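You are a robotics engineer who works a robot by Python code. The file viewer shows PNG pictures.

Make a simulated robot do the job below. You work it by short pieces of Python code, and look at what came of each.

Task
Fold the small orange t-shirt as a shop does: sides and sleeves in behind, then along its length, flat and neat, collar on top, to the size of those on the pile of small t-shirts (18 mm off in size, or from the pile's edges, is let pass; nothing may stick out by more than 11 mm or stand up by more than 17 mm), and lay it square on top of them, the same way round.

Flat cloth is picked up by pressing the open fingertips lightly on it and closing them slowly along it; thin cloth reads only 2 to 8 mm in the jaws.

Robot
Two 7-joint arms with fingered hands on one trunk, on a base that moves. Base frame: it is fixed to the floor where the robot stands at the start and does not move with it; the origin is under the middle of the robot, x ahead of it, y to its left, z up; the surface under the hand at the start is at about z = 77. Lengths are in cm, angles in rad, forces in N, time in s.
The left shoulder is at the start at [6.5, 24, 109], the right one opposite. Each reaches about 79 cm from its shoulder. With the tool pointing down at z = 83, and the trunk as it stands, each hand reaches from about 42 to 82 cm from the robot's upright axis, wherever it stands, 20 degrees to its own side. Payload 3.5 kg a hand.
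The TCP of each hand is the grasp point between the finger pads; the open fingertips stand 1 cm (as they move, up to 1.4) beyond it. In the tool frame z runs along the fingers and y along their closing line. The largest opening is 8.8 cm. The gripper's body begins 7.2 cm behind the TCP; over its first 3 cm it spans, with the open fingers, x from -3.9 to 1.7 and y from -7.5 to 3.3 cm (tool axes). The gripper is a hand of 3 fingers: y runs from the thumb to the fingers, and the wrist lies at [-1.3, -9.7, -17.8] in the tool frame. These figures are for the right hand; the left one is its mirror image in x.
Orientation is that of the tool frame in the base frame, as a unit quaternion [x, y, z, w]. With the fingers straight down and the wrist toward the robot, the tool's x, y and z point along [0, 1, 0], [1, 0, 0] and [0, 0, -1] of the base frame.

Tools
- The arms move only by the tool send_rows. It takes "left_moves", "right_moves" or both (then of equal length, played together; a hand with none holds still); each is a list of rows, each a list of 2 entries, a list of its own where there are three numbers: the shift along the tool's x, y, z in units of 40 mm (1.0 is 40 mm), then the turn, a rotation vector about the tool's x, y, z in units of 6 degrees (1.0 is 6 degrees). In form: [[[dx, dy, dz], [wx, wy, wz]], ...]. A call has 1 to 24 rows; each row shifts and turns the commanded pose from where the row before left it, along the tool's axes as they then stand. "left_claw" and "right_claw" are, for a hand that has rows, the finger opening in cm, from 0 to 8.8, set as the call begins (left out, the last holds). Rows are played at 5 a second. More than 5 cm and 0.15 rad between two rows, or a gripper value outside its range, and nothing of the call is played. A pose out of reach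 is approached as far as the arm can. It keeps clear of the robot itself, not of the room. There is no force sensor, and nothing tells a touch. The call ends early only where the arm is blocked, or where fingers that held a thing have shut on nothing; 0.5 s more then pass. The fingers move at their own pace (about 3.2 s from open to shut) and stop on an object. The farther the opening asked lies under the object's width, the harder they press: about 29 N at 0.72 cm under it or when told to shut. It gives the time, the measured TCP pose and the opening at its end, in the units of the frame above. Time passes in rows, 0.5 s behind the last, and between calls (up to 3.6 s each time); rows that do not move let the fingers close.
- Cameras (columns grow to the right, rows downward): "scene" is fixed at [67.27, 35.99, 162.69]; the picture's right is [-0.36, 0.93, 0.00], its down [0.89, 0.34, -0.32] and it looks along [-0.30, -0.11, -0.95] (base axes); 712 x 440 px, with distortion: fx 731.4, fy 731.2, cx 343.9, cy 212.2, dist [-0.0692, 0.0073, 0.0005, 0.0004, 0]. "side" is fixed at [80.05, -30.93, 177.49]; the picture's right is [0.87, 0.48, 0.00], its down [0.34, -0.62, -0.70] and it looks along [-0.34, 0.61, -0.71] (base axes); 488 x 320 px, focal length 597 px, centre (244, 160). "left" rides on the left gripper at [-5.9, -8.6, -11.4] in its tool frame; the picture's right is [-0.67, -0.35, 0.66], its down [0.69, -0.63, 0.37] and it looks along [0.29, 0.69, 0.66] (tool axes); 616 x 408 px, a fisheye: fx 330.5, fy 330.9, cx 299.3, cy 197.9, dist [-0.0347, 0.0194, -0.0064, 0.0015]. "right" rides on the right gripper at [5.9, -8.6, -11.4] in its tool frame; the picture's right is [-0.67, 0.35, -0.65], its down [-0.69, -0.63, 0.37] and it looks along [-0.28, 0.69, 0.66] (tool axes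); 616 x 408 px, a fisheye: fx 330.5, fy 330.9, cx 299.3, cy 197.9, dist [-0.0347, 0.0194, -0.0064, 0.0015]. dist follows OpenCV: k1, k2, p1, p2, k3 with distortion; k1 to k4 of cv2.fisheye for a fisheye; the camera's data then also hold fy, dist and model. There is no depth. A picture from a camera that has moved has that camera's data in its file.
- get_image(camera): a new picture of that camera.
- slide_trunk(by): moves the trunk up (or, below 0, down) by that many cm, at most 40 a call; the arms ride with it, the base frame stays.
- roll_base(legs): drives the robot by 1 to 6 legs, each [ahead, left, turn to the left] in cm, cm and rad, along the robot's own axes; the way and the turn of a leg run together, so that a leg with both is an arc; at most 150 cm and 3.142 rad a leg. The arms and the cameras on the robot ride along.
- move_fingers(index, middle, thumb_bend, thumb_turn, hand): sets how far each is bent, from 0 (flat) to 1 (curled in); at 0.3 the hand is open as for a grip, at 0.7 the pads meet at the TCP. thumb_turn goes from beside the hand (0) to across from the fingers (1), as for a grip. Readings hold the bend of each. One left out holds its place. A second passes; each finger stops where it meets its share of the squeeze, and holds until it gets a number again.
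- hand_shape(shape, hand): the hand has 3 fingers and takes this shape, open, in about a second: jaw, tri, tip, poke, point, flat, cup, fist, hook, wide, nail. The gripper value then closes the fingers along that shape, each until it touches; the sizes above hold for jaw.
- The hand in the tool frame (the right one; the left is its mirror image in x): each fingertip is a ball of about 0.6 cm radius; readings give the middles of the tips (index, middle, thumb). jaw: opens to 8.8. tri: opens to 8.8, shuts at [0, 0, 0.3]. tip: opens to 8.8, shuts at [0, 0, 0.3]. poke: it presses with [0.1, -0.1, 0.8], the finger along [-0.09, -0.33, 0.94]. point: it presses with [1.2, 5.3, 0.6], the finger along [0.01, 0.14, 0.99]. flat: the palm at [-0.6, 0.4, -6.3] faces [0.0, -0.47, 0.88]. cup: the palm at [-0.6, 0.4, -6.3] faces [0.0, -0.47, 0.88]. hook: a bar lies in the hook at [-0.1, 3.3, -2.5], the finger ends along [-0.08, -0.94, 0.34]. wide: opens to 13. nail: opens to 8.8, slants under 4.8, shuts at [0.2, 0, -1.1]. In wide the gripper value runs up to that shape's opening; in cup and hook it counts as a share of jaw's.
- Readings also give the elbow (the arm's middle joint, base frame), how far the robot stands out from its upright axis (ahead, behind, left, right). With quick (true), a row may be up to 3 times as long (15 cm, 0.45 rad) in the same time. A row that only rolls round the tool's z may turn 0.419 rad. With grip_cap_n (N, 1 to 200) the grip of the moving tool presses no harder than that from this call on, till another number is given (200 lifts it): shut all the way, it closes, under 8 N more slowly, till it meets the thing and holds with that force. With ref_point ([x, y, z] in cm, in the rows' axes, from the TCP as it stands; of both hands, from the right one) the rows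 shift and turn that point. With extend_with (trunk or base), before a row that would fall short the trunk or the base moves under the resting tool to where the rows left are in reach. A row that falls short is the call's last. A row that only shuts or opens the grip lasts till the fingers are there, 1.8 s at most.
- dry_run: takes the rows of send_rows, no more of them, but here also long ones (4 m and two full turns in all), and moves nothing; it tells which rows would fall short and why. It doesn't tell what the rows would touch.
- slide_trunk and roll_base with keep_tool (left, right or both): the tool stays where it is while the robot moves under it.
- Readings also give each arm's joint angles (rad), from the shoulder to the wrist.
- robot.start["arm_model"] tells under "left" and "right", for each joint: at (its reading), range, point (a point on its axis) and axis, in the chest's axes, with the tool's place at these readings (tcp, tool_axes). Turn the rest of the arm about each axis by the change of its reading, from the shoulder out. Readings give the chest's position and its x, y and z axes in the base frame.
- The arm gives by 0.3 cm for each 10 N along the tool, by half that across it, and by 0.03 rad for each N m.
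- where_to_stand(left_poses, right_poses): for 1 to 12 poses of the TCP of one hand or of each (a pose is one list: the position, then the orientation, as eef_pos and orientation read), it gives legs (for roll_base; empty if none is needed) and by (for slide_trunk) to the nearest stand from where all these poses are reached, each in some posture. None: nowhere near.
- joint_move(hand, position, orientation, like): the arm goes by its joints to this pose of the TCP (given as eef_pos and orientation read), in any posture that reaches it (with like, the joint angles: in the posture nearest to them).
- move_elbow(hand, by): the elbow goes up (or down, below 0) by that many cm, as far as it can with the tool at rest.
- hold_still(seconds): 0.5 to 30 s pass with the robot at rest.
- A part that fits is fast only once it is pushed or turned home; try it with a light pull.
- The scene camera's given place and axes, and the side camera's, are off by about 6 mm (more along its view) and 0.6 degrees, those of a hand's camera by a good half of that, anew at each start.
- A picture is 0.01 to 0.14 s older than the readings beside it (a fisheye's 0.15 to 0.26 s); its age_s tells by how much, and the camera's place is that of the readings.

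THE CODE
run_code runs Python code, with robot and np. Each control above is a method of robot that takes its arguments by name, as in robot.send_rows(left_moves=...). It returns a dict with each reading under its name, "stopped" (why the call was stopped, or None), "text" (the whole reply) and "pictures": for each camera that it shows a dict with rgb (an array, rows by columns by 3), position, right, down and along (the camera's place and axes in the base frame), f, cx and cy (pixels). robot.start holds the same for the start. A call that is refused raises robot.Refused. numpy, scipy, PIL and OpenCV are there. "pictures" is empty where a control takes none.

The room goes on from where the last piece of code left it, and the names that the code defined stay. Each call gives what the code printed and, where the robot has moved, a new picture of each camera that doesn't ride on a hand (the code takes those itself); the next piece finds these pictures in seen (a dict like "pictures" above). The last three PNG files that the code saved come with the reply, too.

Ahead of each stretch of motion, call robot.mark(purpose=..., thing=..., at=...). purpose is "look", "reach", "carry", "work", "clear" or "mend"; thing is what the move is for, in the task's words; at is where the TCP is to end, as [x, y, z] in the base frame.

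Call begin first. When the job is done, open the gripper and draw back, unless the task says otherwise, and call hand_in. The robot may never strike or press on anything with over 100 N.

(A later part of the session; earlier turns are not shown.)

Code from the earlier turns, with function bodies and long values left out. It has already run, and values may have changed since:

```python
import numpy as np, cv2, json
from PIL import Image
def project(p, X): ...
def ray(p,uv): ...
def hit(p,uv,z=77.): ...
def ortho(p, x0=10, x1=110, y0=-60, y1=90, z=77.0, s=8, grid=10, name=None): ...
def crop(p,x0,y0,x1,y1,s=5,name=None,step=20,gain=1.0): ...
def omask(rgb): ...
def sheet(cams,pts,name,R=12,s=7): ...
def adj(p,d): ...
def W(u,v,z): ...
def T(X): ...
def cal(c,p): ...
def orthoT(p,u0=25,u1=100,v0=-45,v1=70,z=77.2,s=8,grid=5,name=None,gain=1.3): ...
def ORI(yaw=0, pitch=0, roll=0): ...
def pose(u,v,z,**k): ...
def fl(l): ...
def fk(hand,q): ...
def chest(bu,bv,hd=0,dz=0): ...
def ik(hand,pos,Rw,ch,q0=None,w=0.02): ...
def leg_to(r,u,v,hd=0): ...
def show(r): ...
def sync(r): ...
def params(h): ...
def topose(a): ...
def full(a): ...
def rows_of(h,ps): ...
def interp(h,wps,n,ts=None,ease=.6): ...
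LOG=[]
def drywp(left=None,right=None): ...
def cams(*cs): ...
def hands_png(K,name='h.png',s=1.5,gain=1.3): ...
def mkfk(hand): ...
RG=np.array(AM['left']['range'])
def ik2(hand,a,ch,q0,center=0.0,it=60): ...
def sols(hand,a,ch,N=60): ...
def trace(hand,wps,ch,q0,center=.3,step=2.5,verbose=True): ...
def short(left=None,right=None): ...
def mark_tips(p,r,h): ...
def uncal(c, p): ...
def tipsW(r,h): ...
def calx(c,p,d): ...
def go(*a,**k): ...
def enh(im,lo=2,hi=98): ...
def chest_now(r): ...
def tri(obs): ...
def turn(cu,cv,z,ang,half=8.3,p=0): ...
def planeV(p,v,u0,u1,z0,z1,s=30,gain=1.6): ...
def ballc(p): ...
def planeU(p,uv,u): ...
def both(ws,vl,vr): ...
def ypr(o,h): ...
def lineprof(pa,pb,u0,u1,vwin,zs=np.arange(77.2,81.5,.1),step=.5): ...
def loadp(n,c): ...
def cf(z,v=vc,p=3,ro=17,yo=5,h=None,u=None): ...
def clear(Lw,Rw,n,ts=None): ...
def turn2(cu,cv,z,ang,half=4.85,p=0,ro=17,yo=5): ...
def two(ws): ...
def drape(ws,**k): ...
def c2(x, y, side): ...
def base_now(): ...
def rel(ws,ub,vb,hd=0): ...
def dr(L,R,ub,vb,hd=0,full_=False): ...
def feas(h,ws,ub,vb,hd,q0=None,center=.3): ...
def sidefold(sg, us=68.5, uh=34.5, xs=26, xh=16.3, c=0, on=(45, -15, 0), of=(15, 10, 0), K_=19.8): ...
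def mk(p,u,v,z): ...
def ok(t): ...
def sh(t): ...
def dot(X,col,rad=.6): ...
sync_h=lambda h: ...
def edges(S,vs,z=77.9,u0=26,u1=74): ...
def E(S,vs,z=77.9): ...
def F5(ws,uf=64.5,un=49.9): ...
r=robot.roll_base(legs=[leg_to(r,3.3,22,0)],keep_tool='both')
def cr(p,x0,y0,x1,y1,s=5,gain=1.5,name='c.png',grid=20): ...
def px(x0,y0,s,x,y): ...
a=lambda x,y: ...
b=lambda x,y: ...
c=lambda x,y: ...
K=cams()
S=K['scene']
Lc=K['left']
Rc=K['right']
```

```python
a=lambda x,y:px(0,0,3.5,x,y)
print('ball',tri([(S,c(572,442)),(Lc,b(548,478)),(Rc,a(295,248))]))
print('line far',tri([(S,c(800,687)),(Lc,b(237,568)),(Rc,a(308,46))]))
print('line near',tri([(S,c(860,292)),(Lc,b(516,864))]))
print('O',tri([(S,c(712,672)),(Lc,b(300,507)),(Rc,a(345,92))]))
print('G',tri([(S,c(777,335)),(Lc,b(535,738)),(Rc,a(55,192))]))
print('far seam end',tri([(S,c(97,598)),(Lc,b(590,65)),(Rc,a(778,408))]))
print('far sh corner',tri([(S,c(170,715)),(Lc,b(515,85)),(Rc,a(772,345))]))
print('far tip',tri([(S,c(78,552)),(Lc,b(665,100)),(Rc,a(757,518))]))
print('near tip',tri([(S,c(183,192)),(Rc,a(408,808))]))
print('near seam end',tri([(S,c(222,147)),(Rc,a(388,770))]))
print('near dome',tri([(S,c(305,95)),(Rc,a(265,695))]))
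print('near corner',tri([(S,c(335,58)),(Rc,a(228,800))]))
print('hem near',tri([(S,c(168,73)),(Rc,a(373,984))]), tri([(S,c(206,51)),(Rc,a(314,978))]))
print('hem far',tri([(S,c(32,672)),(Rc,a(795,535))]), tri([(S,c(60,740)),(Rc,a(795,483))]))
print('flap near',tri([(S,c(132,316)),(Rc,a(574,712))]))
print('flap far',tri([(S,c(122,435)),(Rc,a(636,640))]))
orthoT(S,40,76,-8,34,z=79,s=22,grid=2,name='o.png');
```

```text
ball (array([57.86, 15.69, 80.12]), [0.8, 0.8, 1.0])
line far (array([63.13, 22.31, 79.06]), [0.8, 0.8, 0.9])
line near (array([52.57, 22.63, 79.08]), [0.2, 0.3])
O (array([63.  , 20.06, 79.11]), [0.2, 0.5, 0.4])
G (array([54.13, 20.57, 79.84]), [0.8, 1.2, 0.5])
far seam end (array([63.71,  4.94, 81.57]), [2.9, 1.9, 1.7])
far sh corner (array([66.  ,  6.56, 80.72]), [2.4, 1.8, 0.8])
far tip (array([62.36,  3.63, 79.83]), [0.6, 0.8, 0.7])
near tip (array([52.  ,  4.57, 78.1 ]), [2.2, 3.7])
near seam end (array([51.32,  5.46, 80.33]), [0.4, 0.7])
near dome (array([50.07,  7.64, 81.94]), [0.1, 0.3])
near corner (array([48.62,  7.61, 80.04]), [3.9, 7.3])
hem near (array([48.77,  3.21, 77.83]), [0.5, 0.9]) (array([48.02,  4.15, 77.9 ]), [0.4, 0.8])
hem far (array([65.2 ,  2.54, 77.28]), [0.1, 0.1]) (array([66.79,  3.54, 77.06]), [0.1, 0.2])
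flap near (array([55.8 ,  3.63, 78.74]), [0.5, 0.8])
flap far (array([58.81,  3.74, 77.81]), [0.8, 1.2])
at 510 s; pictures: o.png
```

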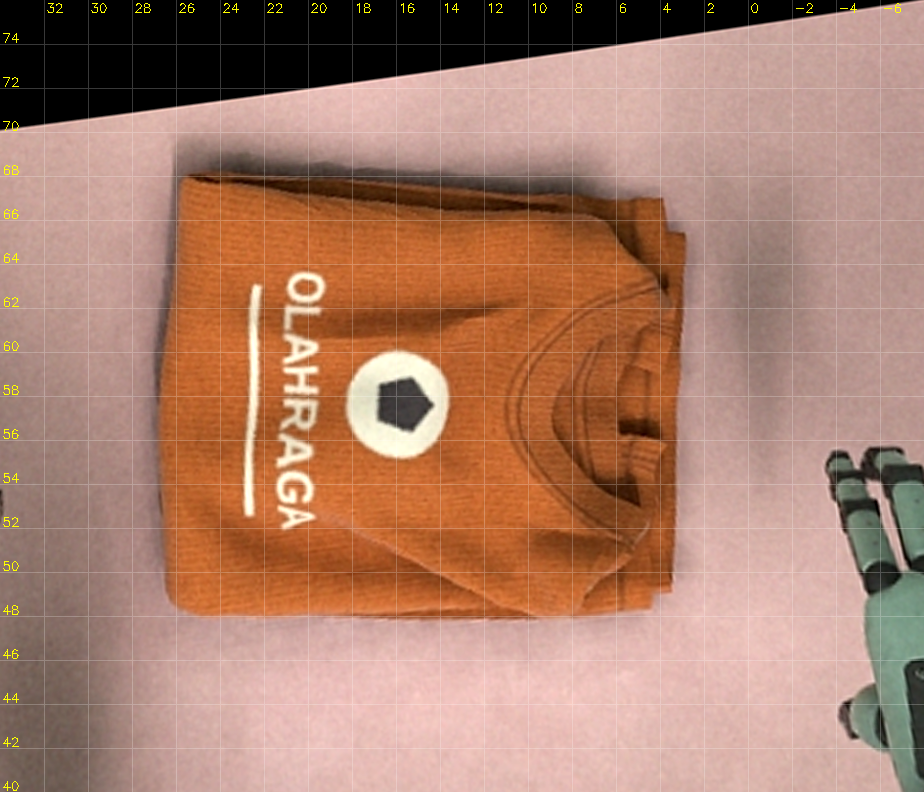

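```python
import os,glob
fs=sorted(glob.glob('/workdir/runs/start0/*'),key=os.path.getmtime)
print(len(fs)); print([os.path.basename(f) for f in fs][-60:])
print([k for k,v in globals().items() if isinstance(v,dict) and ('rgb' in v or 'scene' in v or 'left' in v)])
print(len(LOG))
for i,l in enumerate(LOG):
    try:
        print(i,l['t'],np.round(T(np.array(l['left_eef_pos'])),1),l['left_opening'],np.round(T(np.array(l['right_eef_pos'])),1),l['right_opening'],list(l['pictures']))
    except Exception as e: print(i,e)
```

```text
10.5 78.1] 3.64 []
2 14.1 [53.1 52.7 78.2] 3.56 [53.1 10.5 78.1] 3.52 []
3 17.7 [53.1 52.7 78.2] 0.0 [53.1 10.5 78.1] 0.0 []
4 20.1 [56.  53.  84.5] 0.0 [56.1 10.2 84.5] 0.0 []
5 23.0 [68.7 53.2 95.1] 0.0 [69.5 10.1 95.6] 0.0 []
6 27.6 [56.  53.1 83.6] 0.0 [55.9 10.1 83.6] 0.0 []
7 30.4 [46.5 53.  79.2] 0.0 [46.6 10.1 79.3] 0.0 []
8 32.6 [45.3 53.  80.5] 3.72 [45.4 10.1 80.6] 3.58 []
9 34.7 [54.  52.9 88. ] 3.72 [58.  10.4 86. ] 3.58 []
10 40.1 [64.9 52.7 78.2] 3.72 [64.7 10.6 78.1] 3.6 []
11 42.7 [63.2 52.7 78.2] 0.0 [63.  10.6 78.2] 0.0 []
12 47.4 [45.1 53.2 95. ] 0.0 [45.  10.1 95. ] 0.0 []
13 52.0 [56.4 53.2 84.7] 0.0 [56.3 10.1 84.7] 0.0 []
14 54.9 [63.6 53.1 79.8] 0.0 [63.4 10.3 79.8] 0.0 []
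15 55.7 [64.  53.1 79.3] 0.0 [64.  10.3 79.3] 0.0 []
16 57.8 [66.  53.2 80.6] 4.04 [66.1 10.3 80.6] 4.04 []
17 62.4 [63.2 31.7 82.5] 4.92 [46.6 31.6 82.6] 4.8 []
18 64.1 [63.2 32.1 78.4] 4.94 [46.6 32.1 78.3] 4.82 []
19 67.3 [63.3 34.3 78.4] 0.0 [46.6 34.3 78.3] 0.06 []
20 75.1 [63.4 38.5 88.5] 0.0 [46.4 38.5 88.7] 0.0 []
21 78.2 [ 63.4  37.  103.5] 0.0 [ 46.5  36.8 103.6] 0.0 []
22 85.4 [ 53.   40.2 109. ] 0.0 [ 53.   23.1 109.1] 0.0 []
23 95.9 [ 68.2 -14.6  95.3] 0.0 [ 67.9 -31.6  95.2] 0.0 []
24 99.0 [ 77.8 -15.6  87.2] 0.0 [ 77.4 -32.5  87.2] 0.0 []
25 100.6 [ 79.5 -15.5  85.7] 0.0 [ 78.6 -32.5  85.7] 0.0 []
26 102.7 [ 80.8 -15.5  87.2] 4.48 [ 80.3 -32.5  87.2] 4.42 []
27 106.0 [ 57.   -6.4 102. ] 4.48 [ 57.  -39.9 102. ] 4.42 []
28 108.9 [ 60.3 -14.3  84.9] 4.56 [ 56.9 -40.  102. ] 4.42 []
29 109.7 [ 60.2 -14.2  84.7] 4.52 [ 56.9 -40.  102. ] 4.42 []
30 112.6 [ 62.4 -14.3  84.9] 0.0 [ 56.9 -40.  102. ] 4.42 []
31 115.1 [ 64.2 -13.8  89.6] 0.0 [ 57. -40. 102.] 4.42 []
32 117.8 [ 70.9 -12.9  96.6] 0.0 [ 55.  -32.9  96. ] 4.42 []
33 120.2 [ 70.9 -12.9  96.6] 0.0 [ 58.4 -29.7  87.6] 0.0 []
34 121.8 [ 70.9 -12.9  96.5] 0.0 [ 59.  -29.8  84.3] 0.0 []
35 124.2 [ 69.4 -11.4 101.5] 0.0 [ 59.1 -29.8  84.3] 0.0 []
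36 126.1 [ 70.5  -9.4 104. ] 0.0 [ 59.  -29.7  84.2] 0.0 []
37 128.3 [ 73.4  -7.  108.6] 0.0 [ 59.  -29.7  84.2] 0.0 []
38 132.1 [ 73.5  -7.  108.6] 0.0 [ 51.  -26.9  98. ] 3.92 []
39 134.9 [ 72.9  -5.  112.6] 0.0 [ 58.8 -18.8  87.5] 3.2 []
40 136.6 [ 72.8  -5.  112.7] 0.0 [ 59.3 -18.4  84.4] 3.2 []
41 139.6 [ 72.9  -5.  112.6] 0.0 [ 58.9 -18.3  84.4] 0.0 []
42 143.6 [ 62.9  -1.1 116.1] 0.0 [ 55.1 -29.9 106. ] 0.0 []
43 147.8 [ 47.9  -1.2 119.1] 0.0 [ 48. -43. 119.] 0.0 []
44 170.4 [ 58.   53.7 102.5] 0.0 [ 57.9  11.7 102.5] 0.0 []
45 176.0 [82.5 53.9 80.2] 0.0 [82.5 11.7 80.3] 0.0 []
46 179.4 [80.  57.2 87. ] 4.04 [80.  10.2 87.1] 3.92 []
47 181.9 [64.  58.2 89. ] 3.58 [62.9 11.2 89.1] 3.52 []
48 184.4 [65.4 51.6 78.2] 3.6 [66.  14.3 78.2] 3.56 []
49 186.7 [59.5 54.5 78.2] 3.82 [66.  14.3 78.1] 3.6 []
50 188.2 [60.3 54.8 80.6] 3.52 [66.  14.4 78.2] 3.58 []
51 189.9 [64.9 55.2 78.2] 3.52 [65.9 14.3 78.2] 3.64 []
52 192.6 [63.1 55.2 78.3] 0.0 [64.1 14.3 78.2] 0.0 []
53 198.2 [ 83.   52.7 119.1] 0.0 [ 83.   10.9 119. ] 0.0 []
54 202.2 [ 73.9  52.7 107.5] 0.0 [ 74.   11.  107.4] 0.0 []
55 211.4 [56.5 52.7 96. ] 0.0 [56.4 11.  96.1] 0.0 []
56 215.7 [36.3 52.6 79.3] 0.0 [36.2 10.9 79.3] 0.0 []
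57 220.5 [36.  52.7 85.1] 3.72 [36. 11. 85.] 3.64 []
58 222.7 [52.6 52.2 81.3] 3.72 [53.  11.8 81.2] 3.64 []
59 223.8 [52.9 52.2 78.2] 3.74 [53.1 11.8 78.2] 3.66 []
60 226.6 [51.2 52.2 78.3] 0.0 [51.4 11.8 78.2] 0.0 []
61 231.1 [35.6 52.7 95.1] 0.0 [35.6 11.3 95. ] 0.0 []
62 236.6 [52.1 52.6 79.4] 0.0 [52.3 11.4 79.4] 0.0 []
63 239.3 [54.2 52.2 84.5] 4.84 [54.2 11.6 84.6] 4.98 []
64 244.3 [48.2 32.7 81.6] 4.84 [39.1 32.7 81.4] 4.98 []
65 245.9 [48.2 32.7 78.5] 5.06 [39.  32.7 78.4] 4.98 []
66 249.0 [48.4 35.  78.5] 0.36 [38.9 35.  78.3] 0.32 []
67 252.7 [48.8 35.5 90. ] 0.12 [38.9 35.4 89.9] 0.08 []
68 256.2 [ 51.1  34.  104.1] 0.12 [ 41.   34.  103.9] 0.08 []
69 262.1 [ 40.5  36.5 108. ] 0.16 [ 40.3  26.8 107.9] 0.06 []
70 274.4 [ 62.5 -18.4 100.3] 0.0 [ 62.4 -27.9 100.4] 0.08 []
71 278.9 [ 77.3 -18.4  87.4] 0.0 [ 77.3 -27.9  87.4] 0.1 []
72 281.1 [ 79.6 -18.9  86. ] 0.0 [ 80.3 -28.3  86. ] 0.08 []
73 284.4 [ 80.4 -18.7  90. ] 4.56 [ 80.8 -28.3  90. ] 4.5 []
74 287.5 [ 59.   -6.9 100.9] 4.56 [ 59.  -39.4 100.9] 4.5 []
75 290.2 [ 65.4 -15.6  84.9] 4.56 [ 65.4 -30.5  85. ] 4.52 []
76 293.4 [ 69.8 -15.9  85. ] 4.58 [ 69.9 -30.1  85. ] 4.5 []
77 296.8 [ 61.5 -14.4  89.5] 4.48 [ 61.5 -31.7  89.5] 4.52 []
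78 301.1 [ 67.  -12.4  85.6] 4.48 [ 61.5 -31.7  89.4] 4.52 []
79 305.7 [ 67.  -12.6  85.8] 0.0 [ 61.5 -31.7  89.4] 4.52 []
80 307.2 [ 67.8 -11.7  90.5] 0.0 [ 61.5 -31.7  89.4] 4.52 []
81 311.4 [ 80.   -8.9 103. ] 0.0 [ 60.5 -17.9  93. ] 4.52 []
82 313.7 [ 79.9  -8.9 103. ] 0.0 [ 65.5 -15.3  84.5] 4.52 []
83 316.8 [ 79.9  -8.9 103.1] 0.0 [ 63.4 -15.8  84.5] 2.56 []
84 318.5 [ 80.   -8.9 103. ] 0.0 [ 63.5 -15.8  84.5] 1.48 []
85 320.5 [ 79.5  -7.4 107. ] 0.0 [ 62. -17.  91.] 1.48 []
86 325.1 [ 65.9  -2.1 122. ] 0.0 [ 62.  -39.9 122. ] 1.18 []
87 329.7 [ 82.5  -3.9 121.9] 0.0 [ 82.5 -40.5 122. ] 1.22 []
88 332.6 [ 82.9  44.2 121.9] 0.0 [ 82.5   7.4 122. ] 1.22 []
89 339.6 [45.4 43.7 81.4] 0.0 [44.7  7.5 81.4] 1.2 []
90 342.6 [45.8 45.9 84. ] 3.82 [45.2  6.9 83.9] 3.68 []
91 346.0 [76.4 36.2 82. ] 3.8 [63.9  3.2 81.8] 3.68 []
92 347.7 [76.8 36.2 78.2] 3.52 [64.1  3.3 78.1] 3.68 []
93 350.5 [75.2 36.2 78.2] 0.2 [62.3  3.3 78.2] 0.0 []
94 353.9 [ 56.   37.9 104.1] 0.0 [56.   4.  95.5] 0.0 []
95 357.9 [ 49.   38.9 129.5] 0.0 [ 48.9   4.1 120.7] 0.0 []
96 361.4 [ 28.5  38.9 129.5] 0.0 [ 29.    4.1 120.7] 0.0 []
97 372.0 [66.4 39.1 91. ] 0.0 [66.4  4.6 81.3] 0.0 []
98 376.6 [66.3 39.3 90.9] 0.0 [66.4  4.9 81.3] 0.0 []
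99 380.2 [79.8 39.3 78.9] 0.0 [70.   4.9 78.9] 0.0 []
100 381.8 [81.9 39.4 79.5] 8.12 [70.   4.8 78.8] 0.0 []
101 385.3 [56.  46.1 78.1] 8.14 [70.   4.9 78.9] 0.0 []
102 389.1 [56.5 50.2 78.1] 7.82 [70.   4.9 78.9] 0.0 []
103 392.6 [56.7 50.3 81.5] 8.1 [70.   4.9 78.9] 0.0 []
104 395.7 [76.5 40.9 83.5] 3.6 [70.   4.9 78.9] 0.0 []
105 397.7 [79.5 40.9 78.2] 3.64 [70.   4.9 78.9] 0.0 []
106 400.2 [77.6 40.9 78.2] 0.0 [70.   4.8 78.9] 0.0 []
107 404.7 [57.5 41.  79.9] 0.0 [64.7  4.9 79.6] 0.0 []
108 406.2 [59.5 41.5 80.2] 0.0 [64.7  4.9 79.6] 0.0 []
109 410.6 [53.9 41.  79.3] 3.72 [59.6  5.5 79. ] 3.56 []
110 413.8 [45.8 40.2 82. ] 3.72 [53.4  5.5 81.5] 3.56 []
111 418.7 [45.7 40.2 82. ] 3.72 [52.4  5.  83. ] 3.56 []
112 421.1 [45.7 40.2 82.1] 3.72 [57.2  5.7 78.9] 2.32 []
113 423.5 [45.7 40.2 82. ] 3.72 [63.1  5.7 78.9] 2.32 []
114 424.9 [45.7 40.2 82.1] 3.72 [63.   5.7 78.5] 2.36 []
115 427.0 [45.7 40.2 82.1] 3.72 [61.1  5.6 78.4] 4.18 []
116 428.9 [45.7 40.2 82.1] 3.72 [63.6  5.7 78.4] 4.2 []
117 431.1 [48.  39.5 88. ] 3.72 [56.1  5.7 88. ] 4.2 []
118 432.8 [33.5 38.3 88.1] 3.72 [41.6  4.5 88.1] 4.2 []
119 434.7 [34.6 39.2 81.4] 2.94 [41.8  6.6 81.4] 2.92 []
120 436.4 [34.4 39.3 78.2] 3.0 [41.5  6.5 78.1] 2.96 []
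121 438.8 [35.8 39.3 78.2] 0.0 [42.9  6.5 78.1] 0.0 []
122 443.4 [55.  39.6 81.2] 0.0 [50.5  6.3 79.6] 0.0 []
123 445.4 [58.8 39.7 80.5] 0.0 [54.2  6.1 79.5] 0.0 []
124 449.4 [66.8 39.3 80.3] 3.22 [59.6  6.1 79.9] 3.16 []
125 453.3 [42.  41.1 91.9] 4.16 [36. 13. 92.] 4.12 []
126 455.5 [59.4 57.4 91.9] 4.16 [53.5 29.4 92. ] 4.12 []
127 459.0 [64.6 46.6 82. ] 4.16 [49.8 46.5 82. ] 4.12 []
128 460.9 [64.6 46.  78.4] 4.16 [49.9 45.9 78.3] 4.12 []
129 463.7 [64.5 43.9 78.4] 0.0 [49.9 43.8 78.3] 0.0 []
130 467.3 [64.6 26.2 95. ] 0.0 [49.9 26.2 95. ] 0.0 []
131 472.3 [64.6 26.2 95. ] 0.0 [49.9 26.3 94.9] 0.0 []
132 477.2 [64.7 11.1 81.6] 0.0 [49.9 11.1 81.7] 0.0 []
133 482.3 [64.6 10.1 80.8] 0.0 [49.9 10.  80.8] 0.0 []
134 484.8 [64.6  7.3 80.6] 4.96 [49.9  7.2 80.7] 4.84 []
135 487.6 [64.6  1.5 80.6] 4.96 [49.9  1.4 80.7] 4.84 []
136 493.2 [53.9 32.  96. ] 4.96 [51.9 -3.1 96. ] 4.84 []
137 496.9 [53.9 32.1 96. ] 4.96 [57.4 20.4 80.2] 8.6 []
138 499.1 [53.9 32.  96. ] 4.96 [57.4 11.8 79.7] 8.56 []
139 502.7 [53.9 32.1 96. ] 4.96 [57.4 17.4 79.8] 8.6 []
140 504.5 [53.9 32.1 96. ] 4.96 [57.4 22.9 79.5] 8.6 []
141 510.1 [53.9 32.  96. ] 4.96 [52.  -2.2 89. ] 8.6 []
at 510 s; pictures: none, as the robot has not moved
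```

```python
print(len(fs)); print([os.path.basename(f) for f in fs][:20],[os.path.basename(f) for f in fs][-20:])
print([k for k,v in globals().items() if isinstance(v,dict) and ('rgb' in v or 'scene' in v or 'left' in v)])
print(os.getcwd(), os.listdir('.')[:80])
```

```text
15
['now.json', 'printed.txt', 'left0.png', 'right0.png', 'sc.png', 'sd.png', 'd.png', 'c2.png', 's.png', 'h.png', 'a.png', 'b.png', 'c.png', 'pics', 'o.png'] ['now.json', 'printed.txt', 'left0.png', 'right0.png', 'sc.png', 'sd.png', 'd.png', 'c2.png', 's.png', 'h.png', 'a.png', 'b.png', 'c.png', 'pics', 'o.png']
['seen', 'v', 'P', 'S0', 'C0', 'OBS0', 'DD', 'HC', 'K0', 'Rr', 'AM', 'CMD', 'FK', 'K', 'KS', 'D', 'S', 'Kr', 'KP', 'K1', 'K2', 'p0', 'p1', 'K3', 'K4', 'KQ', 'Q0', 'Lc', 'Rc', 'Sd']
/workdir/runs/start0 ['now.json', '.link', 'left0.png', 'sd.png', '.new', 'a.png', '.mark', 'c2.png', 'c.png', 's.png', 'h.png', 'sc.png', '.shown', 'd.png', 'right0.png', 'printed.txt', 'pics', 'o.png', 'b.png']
at 510 s; pictures: none, as the robot has not moved
```

```python
ims=[]
for nm in ['K0','KS','Kr','KP','K1','K2','K3','K4','KQ']:
    d=globals()[nm]; print(nm,list(d)[:8])
    if 'left' in d and isinstance(d['left'],dict) and 'rgb' in d['left']:
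        im=np.clip(np.hstack([d['left']['rgb'],d['right']['rgb']])*1.3,0,255).astype(np.uint8).copy() if 'right' in d else None
        if im is not None:
            cv2.putText(im,nm,(10,30),0,1,(255,255,0),2); ims.append(cv2.resize(im,None,fx=.7,fy=.7))
while len(ims)%2: ims.append(ims[0]*0)
Image.fromarray(np.vstack([np.hstack(ims[i:i+2]) for i in range(0,len(ims),2)])).save('a.png')
print(len(os.listdir('pics')))
```

```text
K0 ['scene', 'side', 'left', 'right']
KS ['scene', 'side', 'left', 'right']
Kr ['position', 'right', 'down', 'along', 'f', 'cx', 'cy', 'fy']
KP ['scene', 'left', 'right']
K1 ['scene', 'side', 'left', 'right']
K2 ['scene', 'side', 'left', 'right']
K3 ['scene', 'side', 'left', 'right']
K4 ['scene', 'side', 'left', 'right']
KQ ['scene', 'side', 'left', 'right']
1556
at 510 s; pictures: a.png
```

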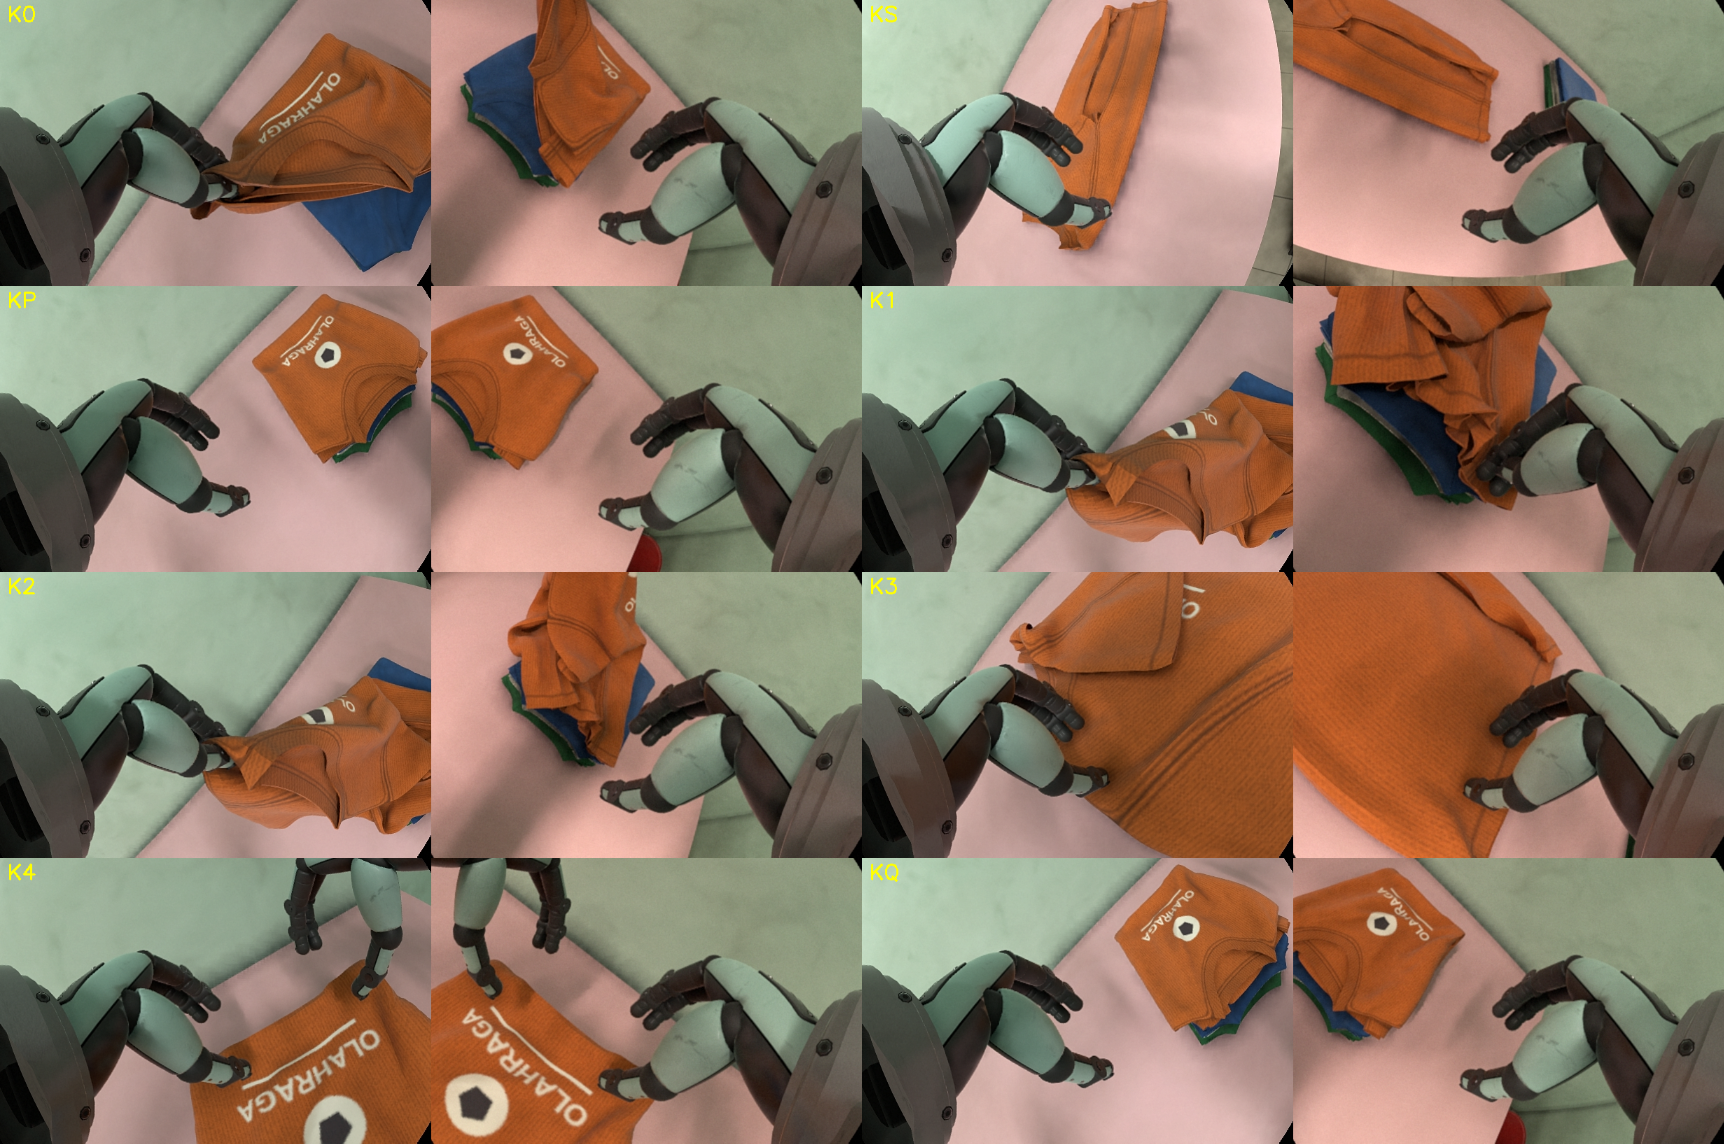

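```python
ch=chest_now(r)
qL=r['left_joint angles'];qR=r['right_joint angles']
b=r['robot x, y, heading']; ub0,vb0=T([b[0],b[1],0])[:2]; print(ub0,vb0)
# relative poses: use the present base as the origin
def relp(du,dv,z,yaw=0,p=0,ro=0): return (ub0+du,vb0+dv,z,yaw,p,ro)
for z in (78,86.5):
  for du in (44,50,57.4,62,68):
    for p in (20,30,45,60):
        L=[relp(du,9,96,0,0),relp(du,7.4,92,0,p),relp(du,7.4,z,0,p)]; R=[relp(du,-9,96,0,0),relp(du,-7.4,92,0,p),relp(du,-7.4,z,0,p)]
        out=[]
        for h,w,q in(('left',L,qL),('right',R,qR)):
            q1=trace(h,[tuple(params(h))]+w,ch,q,center=0,verbose=False); q1,e,ps=ik2(h,w[-1],ch,q1)
            mg=np.minimum(q1-RG[:,0],RG[:,1]-q1)
            out.append(f"{h[0]} e{e:.2f} elb {np.round(ps[3]-[ub0,vb0,0])} mg {mg.min():.2f}@{mg.argmin()+1}")
        print(z,du,p,short(L,R)[:150],out)
```

```text
3@4']
78 44 45 left hand would fall short: row 2, 3 (row 2: joint 4 at its end (1 is at the shoulder); short by 3.2 cm and 0.576 rad; another pos | right hand would  ['l e36.53 elb [ 27.  -2. 113.] mg 0.03@7', 'r e0.76 elb [ 28.   2. 110.] mg 0.03@5']
78 44 60 left hand would fall short: row 2, 3 (row 2: joint 4 at its end (1 is at the shoulder); short by 3.5 cm and 0.838 rad; another pos | right hand would  ['l e36.27 elb [ 24.  -3. 114.] mg 0.03@7', 'r e6.65 elb [ 31.   1. 107.] mg 0.03@3']
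78 50 20 right hand would fall short: row 3 (row 3: joint 3, 5 at its end (1 is at the shoulder); short by 2.4 cm and 0.017 rad; another po ['l e0.00 elb [ 42.  35. 101.] mg 0.14@4', 'r e2.19 elb [ 35. -11. 120.] mg 0.03@3']
78 50 30 right hand would fall short: row 3 (row 3: joint 1, 3, 4, 5 at its end (1 is at the shoulder); short by 10.1 cm and 0.0 rad; anoth ['l e0.00 elb [ 42.  33. 101.] mg 0.03@7', 'r e4.87 elb [ 30.  -3. 117.] mg 0.03@3']
78 50 45 left hand would fall short: row 2 (row 2: joint 4 at its end (1 is at the shoulder); short by 1.3 cm and 0.244 rad; another postur | right hand would  ['l e0.01 elb [41. 34. 92.] mg 0.03@7', 'r e7.05 elb [ 28.   2. 111.] mg 0.03@3']
78 50 60 left hand would fall short: row 2, 3 (row 2: joint 4, 6 at its end (1 is at the shoulder); short by 1.8 cm and 0.454 rad; another  | right hand would  ['l e0.01 elb [39. 34. 88.] mg 0.03@7', 'r e7.52 elb [ 31.   1. 107.] mg 0.03@3']
78 57.4 20 right hand would fall short: row 3 (row 3: joint 3, 5 at its end (1 is at the shoulder); short by 1.3 cm and 0.017 rad; another po ['l e0.00 elb [41. 36. 99.] mg 0.38@4', 'r e2.01 elb [ 38. -18. 118.] mg 0.03@3']
78 57.4 30 right hand would fall short: row 3 (row 3: joint 3, 5 at its end (1 is at the shoulder); short by 10.6 cm and 0.0 rad; another pos ['l e0.00 elb [41. 36. 98.] mg 0.35@4', 'r e6.31 elb [ 36. -11. 117.] mg 0.03@3']
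78 57.4 45 right hand would fall short: row 2, 3 (row 2: joint 1, 3, 5 at its end (1 is at the shoulder); short by 1.1 cm and 0.192 rad; anot ['l e0.00 elb [41. 35. 96.] mg 0.27@7', 'r e12.79 elb [ 32.  -1. 112.] mg 0.03@3']
78 57.4 60 right hand would fall short: row 2, 3 (row 2: joint 1, 3, 5 at its end (1 is at the shoulder); short by 1.9 cm and 0.436 rad; anot ['l e0.00 elb [41. 34. 92.] mg 0.12@7', 'r e15.64 elb [ 31.   1. 107.] mg 0.03@3']
78 62 20 every row is in reach ['l e0.00 elb [41. 36. 98.] mg 0.55@4', 'r e0.83 elb [ 40. -20. 117.] mg 0.03@5']
78 62 30 right hand would fall short: row 3 (row 3: joint 3, 5 at its end (1 is at the shoulder); short by 9.5 cm and 0.017 rad; another po ['l e0.00 elb [41. 36. 97.] mg 0.51@4', 'r e6.23 elb [ 39. -14. 116.] mg 0.03@3']
78 62 45 right hand would fall short: row 2, 3 (row 2: joint 3, 5 at its end (1 is at the shoulder); short by 1.0 cm and 0.192 rad; another ['l e0.00 elb [41. 35. 95.] mg 0.47@7', 'r e13.44 elb [ 35.  -5. 113.] mg 0.03@3']
78 62 60 right hand would fall short: row 2, 3 (row 2: joint 3, 5 at its end (1 is at the shoulder); short by 1.8 cm and 0.436 rad; another ['l e0.00 elb [40. 34. 92.] mg 0.32@7', 'r e18.50 elb [ 33.  -1. 108.] mg 0.03@3']
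78 68 20 every row is in reach ['l e0.00 elb [42. 34. 97.] mg 0.80@4', 'r e0.07 elb [ 42. -27. 110.] mg 0.03@5']
78 68 30 right hand would fall short: row 3 (row 3: joint 3, 5 at its end (1 is at the shoulder); short by 7.1 cm and 0.017 rad; another po ['l e0.00 elb [41. 35. 96.] mg 0.75@4', 'r e5.09 elb [ 41. -18. 114.] mg 0.03@3']
78 68 45 right hand would fall short: row 2, 3 (row 2: joint 3, 5 at its end (1 is at the shoulder); short by 0.9 cm and 0.157 rad; another ['l e0.00 elb [41. 35. 93.] mg 0.65@7', 'r e13.21 elb [ 39. -10. 112.] mg 0.03@3']
78 68 60 right hand would fall short: row 2, 3 (row 2: joint 3, 5 at its end (1 is at the shoulder); short by 1.7 cm and 0.401 rad; another ['l e0.00 elb [40. 34. 91.] mg 0.47@7', 'r e19.28 elb [ 36.  -5. 108.] mg 0.03@3']
86.5 44 20 left hand would fall short: row 2, 3 (row 2: joint 4 at its end (1 is at the shoulder); short by 2.0 cm and 0.175 rad; the last po | right hand would  ['l e5.27 elb [ 41.  33. 111.] mg 0.03@4', 'r e5.70 elb [ 35. -25. 123.] mg 0.03@4']
86.5 44 30 left hand would fall short: row 2, 3 (row 2: joint 4 at its end (1 is at the shoulder); short by 2.6 cm and 0.314 rad; the last po | right hand would  ['l e10.54 elb [ 41.  28. 114.] mg 0.03@4', 'r e6.67 elb [ 29. -12. 126.] mg 0.03@1']
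86.5 44 45 left hand would fall short: row 2, 3 (row 2: joint 4 at its end (1 is at the shoulder); short by 3.2 cm and 0.576 rad; the last po | right hand would  ['l e26.35 elb [ 29.   7. 122.] mg 0.03@4', 'r e4.52 elb [ 27.  -2. 120.] mg 0.03@1']
86.5 44 60 left hand would fall short: row 2, 3 (row 2: joint 4 at its end (1 is at the shoulder); short by 3.5 cm and 0.838 rad; the last po | right hand would  ['l e38.24 elb [ 24.  -3. 114.] mg 0.03@1', 'r e0.93 elb [ 25.   3. 113.] mg 0.03@4']
86.5 50 20 every row is in reach ['l e0.00 elb [ 40.  36. 108.] mg 0.08@4', 'r e0.03 elb [ 37. -29. 121.] mg 0.03@5']
86.5 50 30 right hand would fall short: row 3 (row 3: joint 1, 3, 4, 5 at its end (1 is at the shoulder); short by 1.7 cm and 0.0 rad; anothe ['l e0.23 elb [ 41.  34. 107.] mg 0.03@4', 'r e1.32 elb [ 29. -12. 125.] mg 0.03@1']
86.5 50 45 left hand would fall short: row 2, 3 (row 2: joint 4 at its end (1 is at the shoulder); short by 1.3 cm and 0.244 rad; another pos | right hand would  ['l e0.78 elb [41. 35. 97.] mg 0.03@4', 'r e3.60 elb [ 27.  -2. 119.] mg 0.03@1']
86.5 50 60 left hand would fall short: row 2, 3 (row 2: joint 4, 6 at its end (1 is at the shoulder); short by 1.8 cm and 0.454 rad; another  | right hand would  ['l e0.00 elb [40. 35. 92.] mg 0.05@6', 'r e4.68 elb [ 25.   2. 113.] mg 0.03@3']
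86.5 57.4 20 every row is in reach ['l e0.00 elb [ 40.  37. 105.] mg 0.33@4', 'r e0.01 elb [ 39. -32. 116.] mg 0.03@5']
86.5 57.4 30 right hand would fall short: row 3 (row 3: joint 3, 5 at its end (1 is at the shoulder); short by 1.9 cm and 0.017 rad; another po ['l e0.00 elb [ 41.  37. 103.] mg 0.26@4', 'r e2.29 elb [ 34. -17. 124.] mg 0.03@3']
86.5 57.4 45 right hand would fall short: row 2, 3 (row 2: joint 1, 3, 5 at its end (1 is at the shoulder); short by 1.1 cm and 0.192 rad; anot ['l e0.00 elb [ 41.  36. 101.] mg 0.23@4', 'r e8.63 elb [ 30.  -5. 120.] mg 0.03@3']
86.5 57.4 60 right hand would fall short: row 2, 3 (row 2: joint 1, 3, 5 at its end (1 is at the shoulder); short by 1.9 cm and 0.436 rad; anot ['l e0.00 elb [41. 35. 98.] mg 0.24@7', 'r e13.63 elb [ 27.   1. 114.] mg 0.03@3']
86.5 62 20 every row is in reach ['l e0.00 elb [ 41.  37. 103.] mg 0.50@4', 'r e0.00 elb [ 40. -33. 113.] mg 0.05@5']
86.5 62 30 right hand would fall short: row 3 (row 3: joint 3, 5 at its end (1 is at the shoulder); short by 1.0 cm and 0.017 rad; another po ['l e0.00 elb [ 41.  37. 102.] mg 0.43@4', 'r e2.00 elb [ 36. -20. 122.] mg 0.03@3']
86.5 62 45 right hand would fall short: row 2, 3 (row 2: joint 3, 5 at its end (1 is at the shoulder); short by 1.0 cm and 0.192 rad; another ['l e0.00 elb [41. 36. 99.] mg 0.39@4', 'r e9.46 elb [ 33.  -9. 120.] mg 0.03@3']
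86.5 62 60 right hand would fall short: row 2, 3 (row 2: joint 3, 5 at its end (1 is at the shoulder); short by 1.8 cm and 0.436 rad; another ['l e0.00 elb [41. 36. 96.] mg 0.43@4', 'r e16.09 elb [ 30.  -1. 115.] mg 0.03@3']
86.5 68 20 every row is in reach ['l e0.00 elb [ 41.  35. 102.] mg 0.75@4', 'r e0.00 elb [ 41. -32. 112.] mg 0.15@5']
86.5 68 30 every row is in reach ['l e0.00 elb [ 41.  36. 101.] mg 0.67@4', 'r e0.58 elb [ 38. -21. 119.] mg 0.03@5']
86.5 68 45 right hand would fall short: row 2, 3 (row 2: joint 3, 5 at its end (1 is at the shoulder); short by 0.9 cm and 0.157 rad; another ['l e0.00 elb [41. 36. 98.] mg 0.61@4', 'r e9.63 elb [ 37. -14. 119.] mg 0.03@3']
86.5 68 60 right hand would fall short: row 2, 3 (row 2: joint 3, 5 at its end (1 is at the shoulder); short by 1.7 cm and 0.401 rad; another ['l e0.00 elb [41. 35. 95.] mg 0.61@7', 'r e16.94 elb [ 34.  -6. 115.] mg 0.03@3']
at 510 s; pictures: scene, side
```

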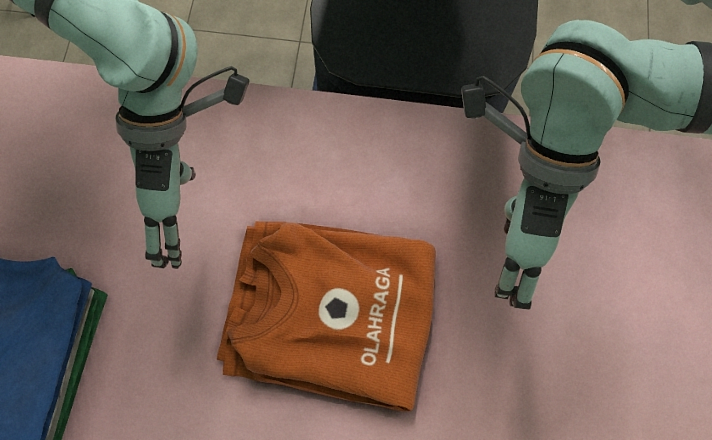

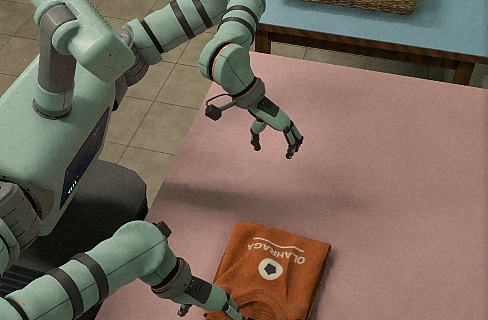

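```python
ims=[orthoT(K[c],-110,40,-70,90,z=0,s=4,grid=20,gain=1.4) for c in ('scene','side')]
Image.fromarray(np.hstack(ims)).save('a.png')
hands_png(K,'h.png')
orthoT(S,22,40,-15,45,z=77.05,s=20,grid=2,name='o.png');
print(r['stands out'])
```

```text
[56.0, 25.0, 46.0, 56.0]
at 510 s; pictures: a.png, h.png, o.png
```

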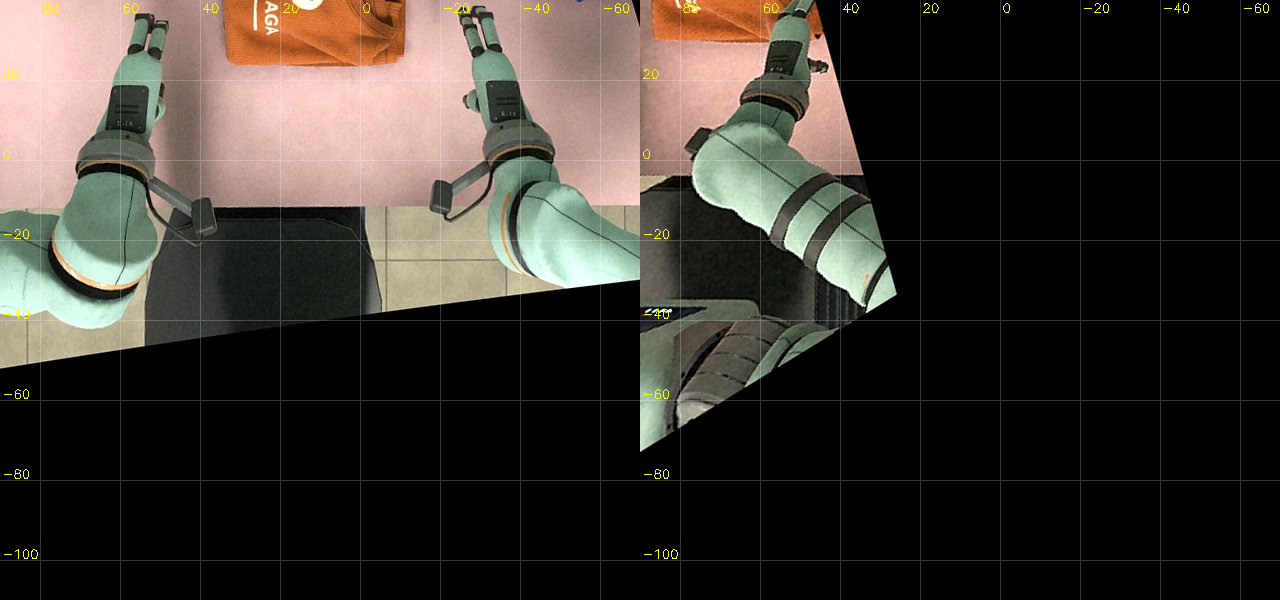

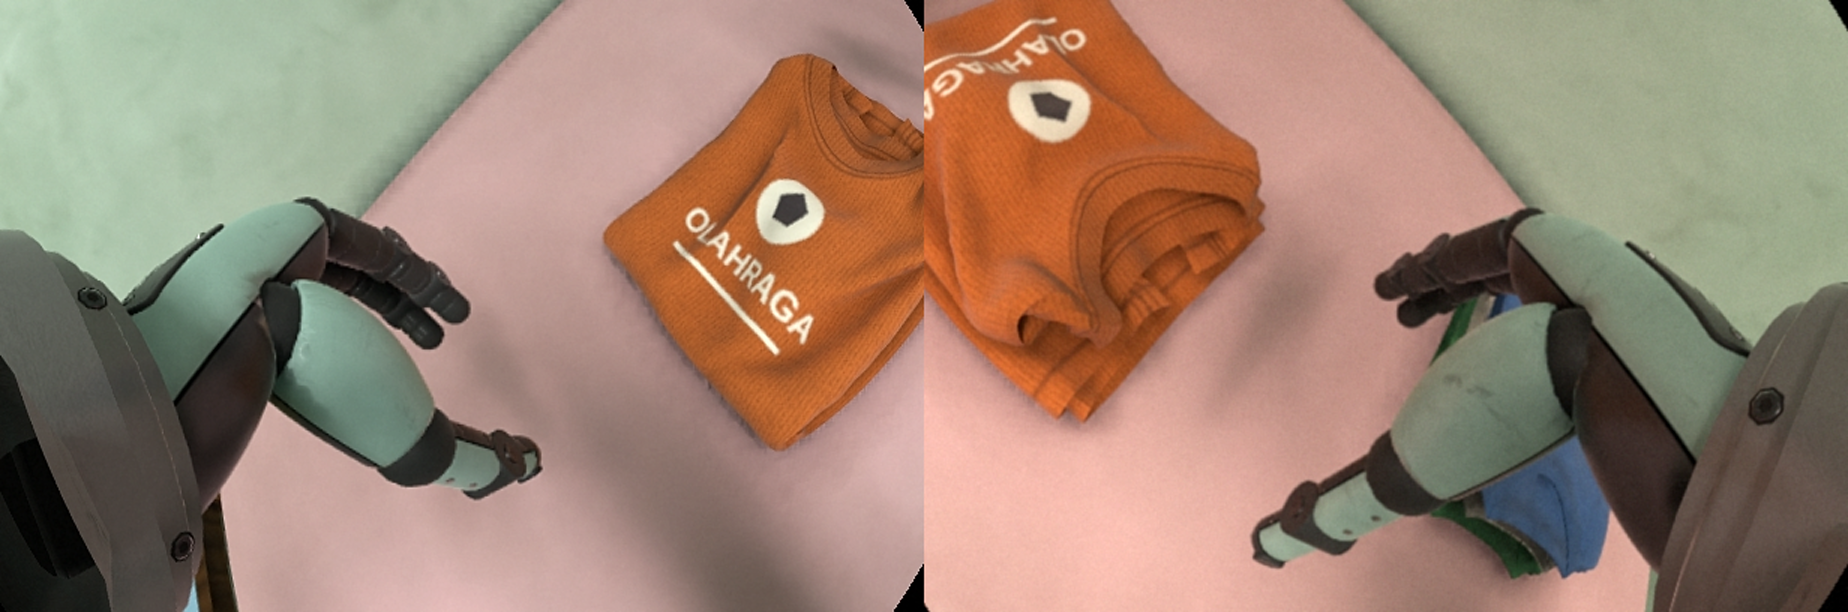

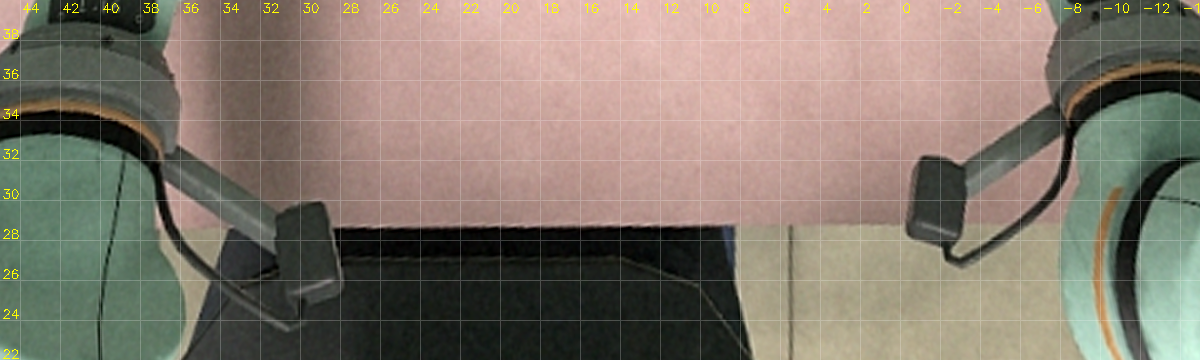

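```python
print(np.round(hit(S,np.array([5.,10.]),0),0))
for ub in (-11,-13,-15):
    for vb in (15,18,21.5):
        R=[(57.7,12,90,0,0,0),(57.7,12,78.6,0,1.5,0),(52,12.5,78.6,-30,1.5,0),(45,13.5,78.6,-60,1.5,0),(39,14.5,78.6,-88,1.5,0),(31.7,15,78.6,-88,1.5,0),(31.7,15,86,-88,1.5,0)]
        print(ub,vb,dr(None,R,ub,vb))
```

```text
[[ -4. -90.   0.]]
-11 15 right hand would fall short: row 4, 5, 6, 7 (row 4: the arm would meet the other arm; short by 0.7 cm and 0.052 rad; the last pose is in reach with the trunk moved by 10.
-11 18 right hand would fall short: row 5, 6, 7 (row 5: the arm would meet the other arm; short by 2.1 cm and 0.175 rad; the last pose is in reach with the trunk moved by 5.0 cm
-11 21.5 right hand would fall short: row 7 (row 7: the arm would meet the other arm; short by 1.1 cm and 0.0 rad; the last pose is in reach with the trunk moved by 5.0 cm; with e
-13 15 right hand would fall short: row 4, 5, 6, 7 (row 4: the arm would meet the other arm; short by 1.3 cm and 0.105 rad; the last pose is in reach with the trunk moved by 10.
-13 18 right hand would fall short: row 5, 6, 7 (row 5: the arm would meet the other arm; short by 1.3 cm and 0.105 rad; the last pose is in reach with the trunk moved by 10.0 c
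-13 21.5 right hand would fall short: row 7 (row 7: the arm would meet the other arm; short by 1.4 cm and 0.0 rad; the last pose is in reach with the trunk moved by 5.0 cm; with e
-15 15 right hand would fall short: row 4, 5, 6, 7 (row 4: the arm would meet the other arm; short by 1.9 cm and 0.14 rad; the last pose is in reach with the trunk moved by 10.0
-15 18 right hand would fall short: row 5, 6, 7 (row 5: the arm would meet the other arm; short by 2.6 cm and 0.209 rad; the last pose is in reach with the trunk moved by 10.0 c
-15 21.5 every row is in reach
at 510 s; pictures: scene, side
```

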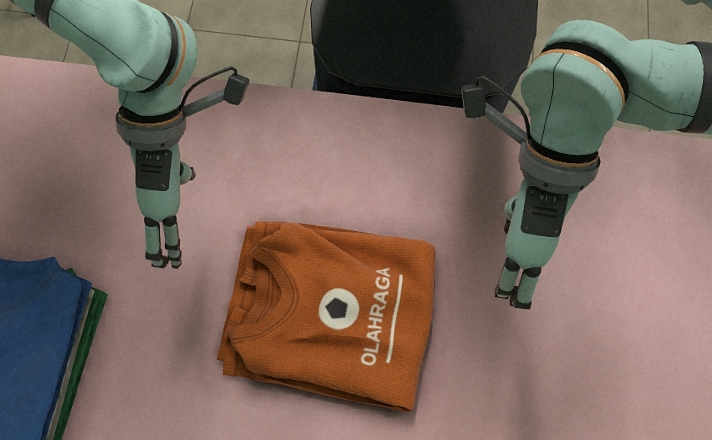

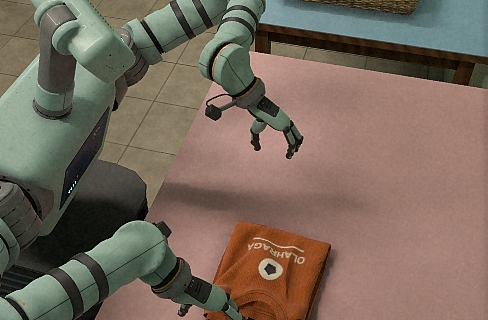

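```python
for ub in (-11,-13,-15):
    for vb in (21.5,):
        R=[(57.7,12,90,0,0,0),(57.7,12,78.6,0,1.5,0),(52,11.5,78.6,-30,1.5,0),(45,11,78.6,-60,1.5,0),(39,10.5,78.6,-88,1.5,0),(31.7,10,78.6,-88,1.5,0),(30,10,78.6,-92,1.5,0),(30,10,84,-92,1.5,0)]
        print(ub,vb,dr(None,R,ub,vb))
        q=trace('right',[tuple(params('right'))]+rel(R,ub,vb,0),ch,qR,center=0)
```

```text
-11 21.5 every row is in reach
   [52. -2. 89.  0. -0.  0.] [ 2.36  1.65 -1.89  2.42 -2.31  1.32 -2.15] err 0.01 elb [ 28. -27. 113.] mg 0.1 4
   [71.81302876 11.54781363 90.         -0.37926649  0.          0.        ] [ 2.23  0.89 -1.78  1.47 -2.06  1.2  -2.29] err 0.0 elb [ 43. -11. 113.] mg 0.71 7
   [71.81302876 11.54781363 78.6        -0.37926649  1.5         0.        ] [ 2.04  0.82 -1.84  1.51 -2.3   1.05 -2.01] err 0.0 elb [ 45. -10. 107.] mg 0.56 5
   [ 66.10984394  11.08555517  78.6        -30.37926649   1.5
   0.        ] [ 2.14  0.75 -1.91  1.67 -2.41  1.52 -1.56] err 0.0 elb [ 45.  -8. 109.] mg 0.45 5
   [ 59.1066876   10.63190193  78.6        -60.37926649   1.5
   0.        ] [ 2.18  0.67 -1.91  1.75 -2.31  1.91 -1.21] err 0.0 elb [ 45.  -5. 110.] mg 0.55 5
   [ 53.10350935  10.17162929  78.6        -88.37926649   1.5
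   0.        ] [ 2.15  0.65 -1.84  1.78 -2.18  2.16 -0.88] err 0.0 elb [ 46.  -5. 109.] mg 0.68 5
   [ 45.80035958   9.71996187  78.6        -88.37926649   1.5
   0.        ] [ 2.12  0.69 -1.77  2.05 -2.17  2.2  -0.65] err 0.0 elb [ 46.  -6. 109.] mg 0.46 4
   [ 44.10039683   9.73121485  78.6        -92.37926649   1.5
   0.        ] [ 2.09  0.69 -1.74  2.08 -2.15  2.23 -0.56] err 0.0 elb [ 46.  -6. 108.] mg 0.43 4
   [ 44.10039683   9.73121485  84.         -92.37926649   1.5
   0.        ] [ 2.22  0.75 -1.69  2.1  -2.07  2.3  -0.66] err 0.0 elb [ 45.  -7. 112.] mg 0.41 4
-13 21.5 every row is in reach
   [52. -2. 89.  0. -0.  0.] [ 2.36  1.65 -1.89  2.42 -2.31  1.32 -2.15] err 0.01 elb [ 28. -27. 113.] mg 0.1 4
   [73.81298495 11.53457483 90.         -0.37926649  0.          0.        ] [ 2.21  0.84 -1.78  1.36 -2.02  1.18 -2.36] err 0.0 elb [ 44. -10. 112.] mg 0.64 7
   [73.81298495 11.53457483 78.6        -0.37926649  1.5         0.        ] [ 2.02  0.78 -1.83  1.4  -2.24  1.02 -2.08] err 0.0 elb [ 46.  -9. 106.] mg 0.62 5
   [ 68.10980012  11.07231637  78.6        -30.37926649   1.5
   0.        ] [ 2.13  0.72 -1.91  1.57 -2.37  1.48 -1.6 ] err 0.0 elb [ 46.  -7. 109.] mg 0.49 5
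   [ 61.10664378  10.61866313  78.6        -60.37926649   1.5
   0.        ] [ 2.18  0.65 -1.93  1.67 -2.29  1.87 -1.25] err 0.0 elb [ 46.  -4. 110.] mg 0.57 5
   [ 55.10346553  10.15839049  78.6        -88.37926649   1.5
   0.        ] [ 2.16  0.63 -1.87  1.69 -2.16  2.13 -0.93] err 0.0 elb [ 46.  -4. 109.] mg 0.69 3
   [ 47.80031576   9.70672307  78.6        -88.37926649   1.5
   0.        ] [ 2.14  0.69 -1.81  1.98 -2.16  2.17 -0.7 ] err 0.0 elb [ 46.  -6. 109.] mg 0.53 4
   [ 46.10035301   9.71797605  78.6        -92.37926649   1.5
   0.        ] [ 2.12  0.69 -1.77  2.02 -2.13  2.2  -0.62] err 0.0 elb [ 46.  -6. 109.] mg 0.5 4
   [ 46.10035301   9.71797605  84.         -92.37926649   1.5
   0.        ] [ 2.25  0.74 -1.74  2.03 -2.06  2.27 -0.72] err 0.0 elb [ 44.  -6. 113.] mg 0.48 4
-15 21.5 every row is in reach
   [52. -2. 89.  0. -0.  0.] [ 2.36  1.65 -1.89  2.42 -2.31  1.32 -2.15] err 0.01 elb [ 28. -27. 113.] mg 0.1 4
   [75.81294113 11.52133603 90.         -0.37926649  0.          0.        ] [ 2.19  0.79 -1.77  1.23 -1.98  1.17 -2.44] err 0.0 elb [ 45.  -8. 111.] mg 0.56 7
   [75.81294113 11.52133603 78.6        -0.37926649  1.5         0.        ] [ 2.01  0.74 -1.82  1.27 -2.18  0.99 -2.17] err 0.0 elb [ 46.  -8. 106.] mg 0.69 5
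   [ 70.10975631  11.05907757  78.6        -30.37926649   1.5
   0.        ] [ 2.12  0.69 -1.92  1.47 -2.33  1.43 -1.65] err 0.0 elb [ 46.  -6. 108.] mg 0.53 5
   [ 63.10659997  10.60542433  78.6        -60.37926649   1.5
   0.        ] [ 2.18  0.63 -1.95  1.57 -2.26  1.83 -1.3 ] err 0.0 elb [ 46.  -4. 110.] mg 0.6 5
   [ 57.10342172  10.14515169  78.6        -88.37926649   1.5
   0.        ] [ 2.17  0.61 -1.91  1.61 -2.13  2.09 -0.99] err 0.0 elb [ 46.  -3. 110.] mg 0.66 3
   [ 49.80027195   9.69348426  78.6        -88.37926649   1.5
   0.        ] [ 2.17  0.68 -1.84  1.91 -2.14  2.13 -0.76] err 0.0 elb [ 46.  -5. 110.] mg 0.6 4
   [ 48.10030919   9.70473725  78.6        -92.37926649   1.5
   0.        ] [ 2.15  0.68 -1.82  1.95 -2.11  2.16 -0.67] err 0.0 elb [ 46.  -5. 110.] mg 0.57 4
   [ 48.10030919   9.70473725  84.         -92.37926649   1.5
   0.        ] [ 2.27  0.74 -1.79  1.96 -2.05  2.23 -0.77] err 0.0 elb [ 44.  -6. 113.] mg 0.55 4
at 510 s; pictures: scene, side
```

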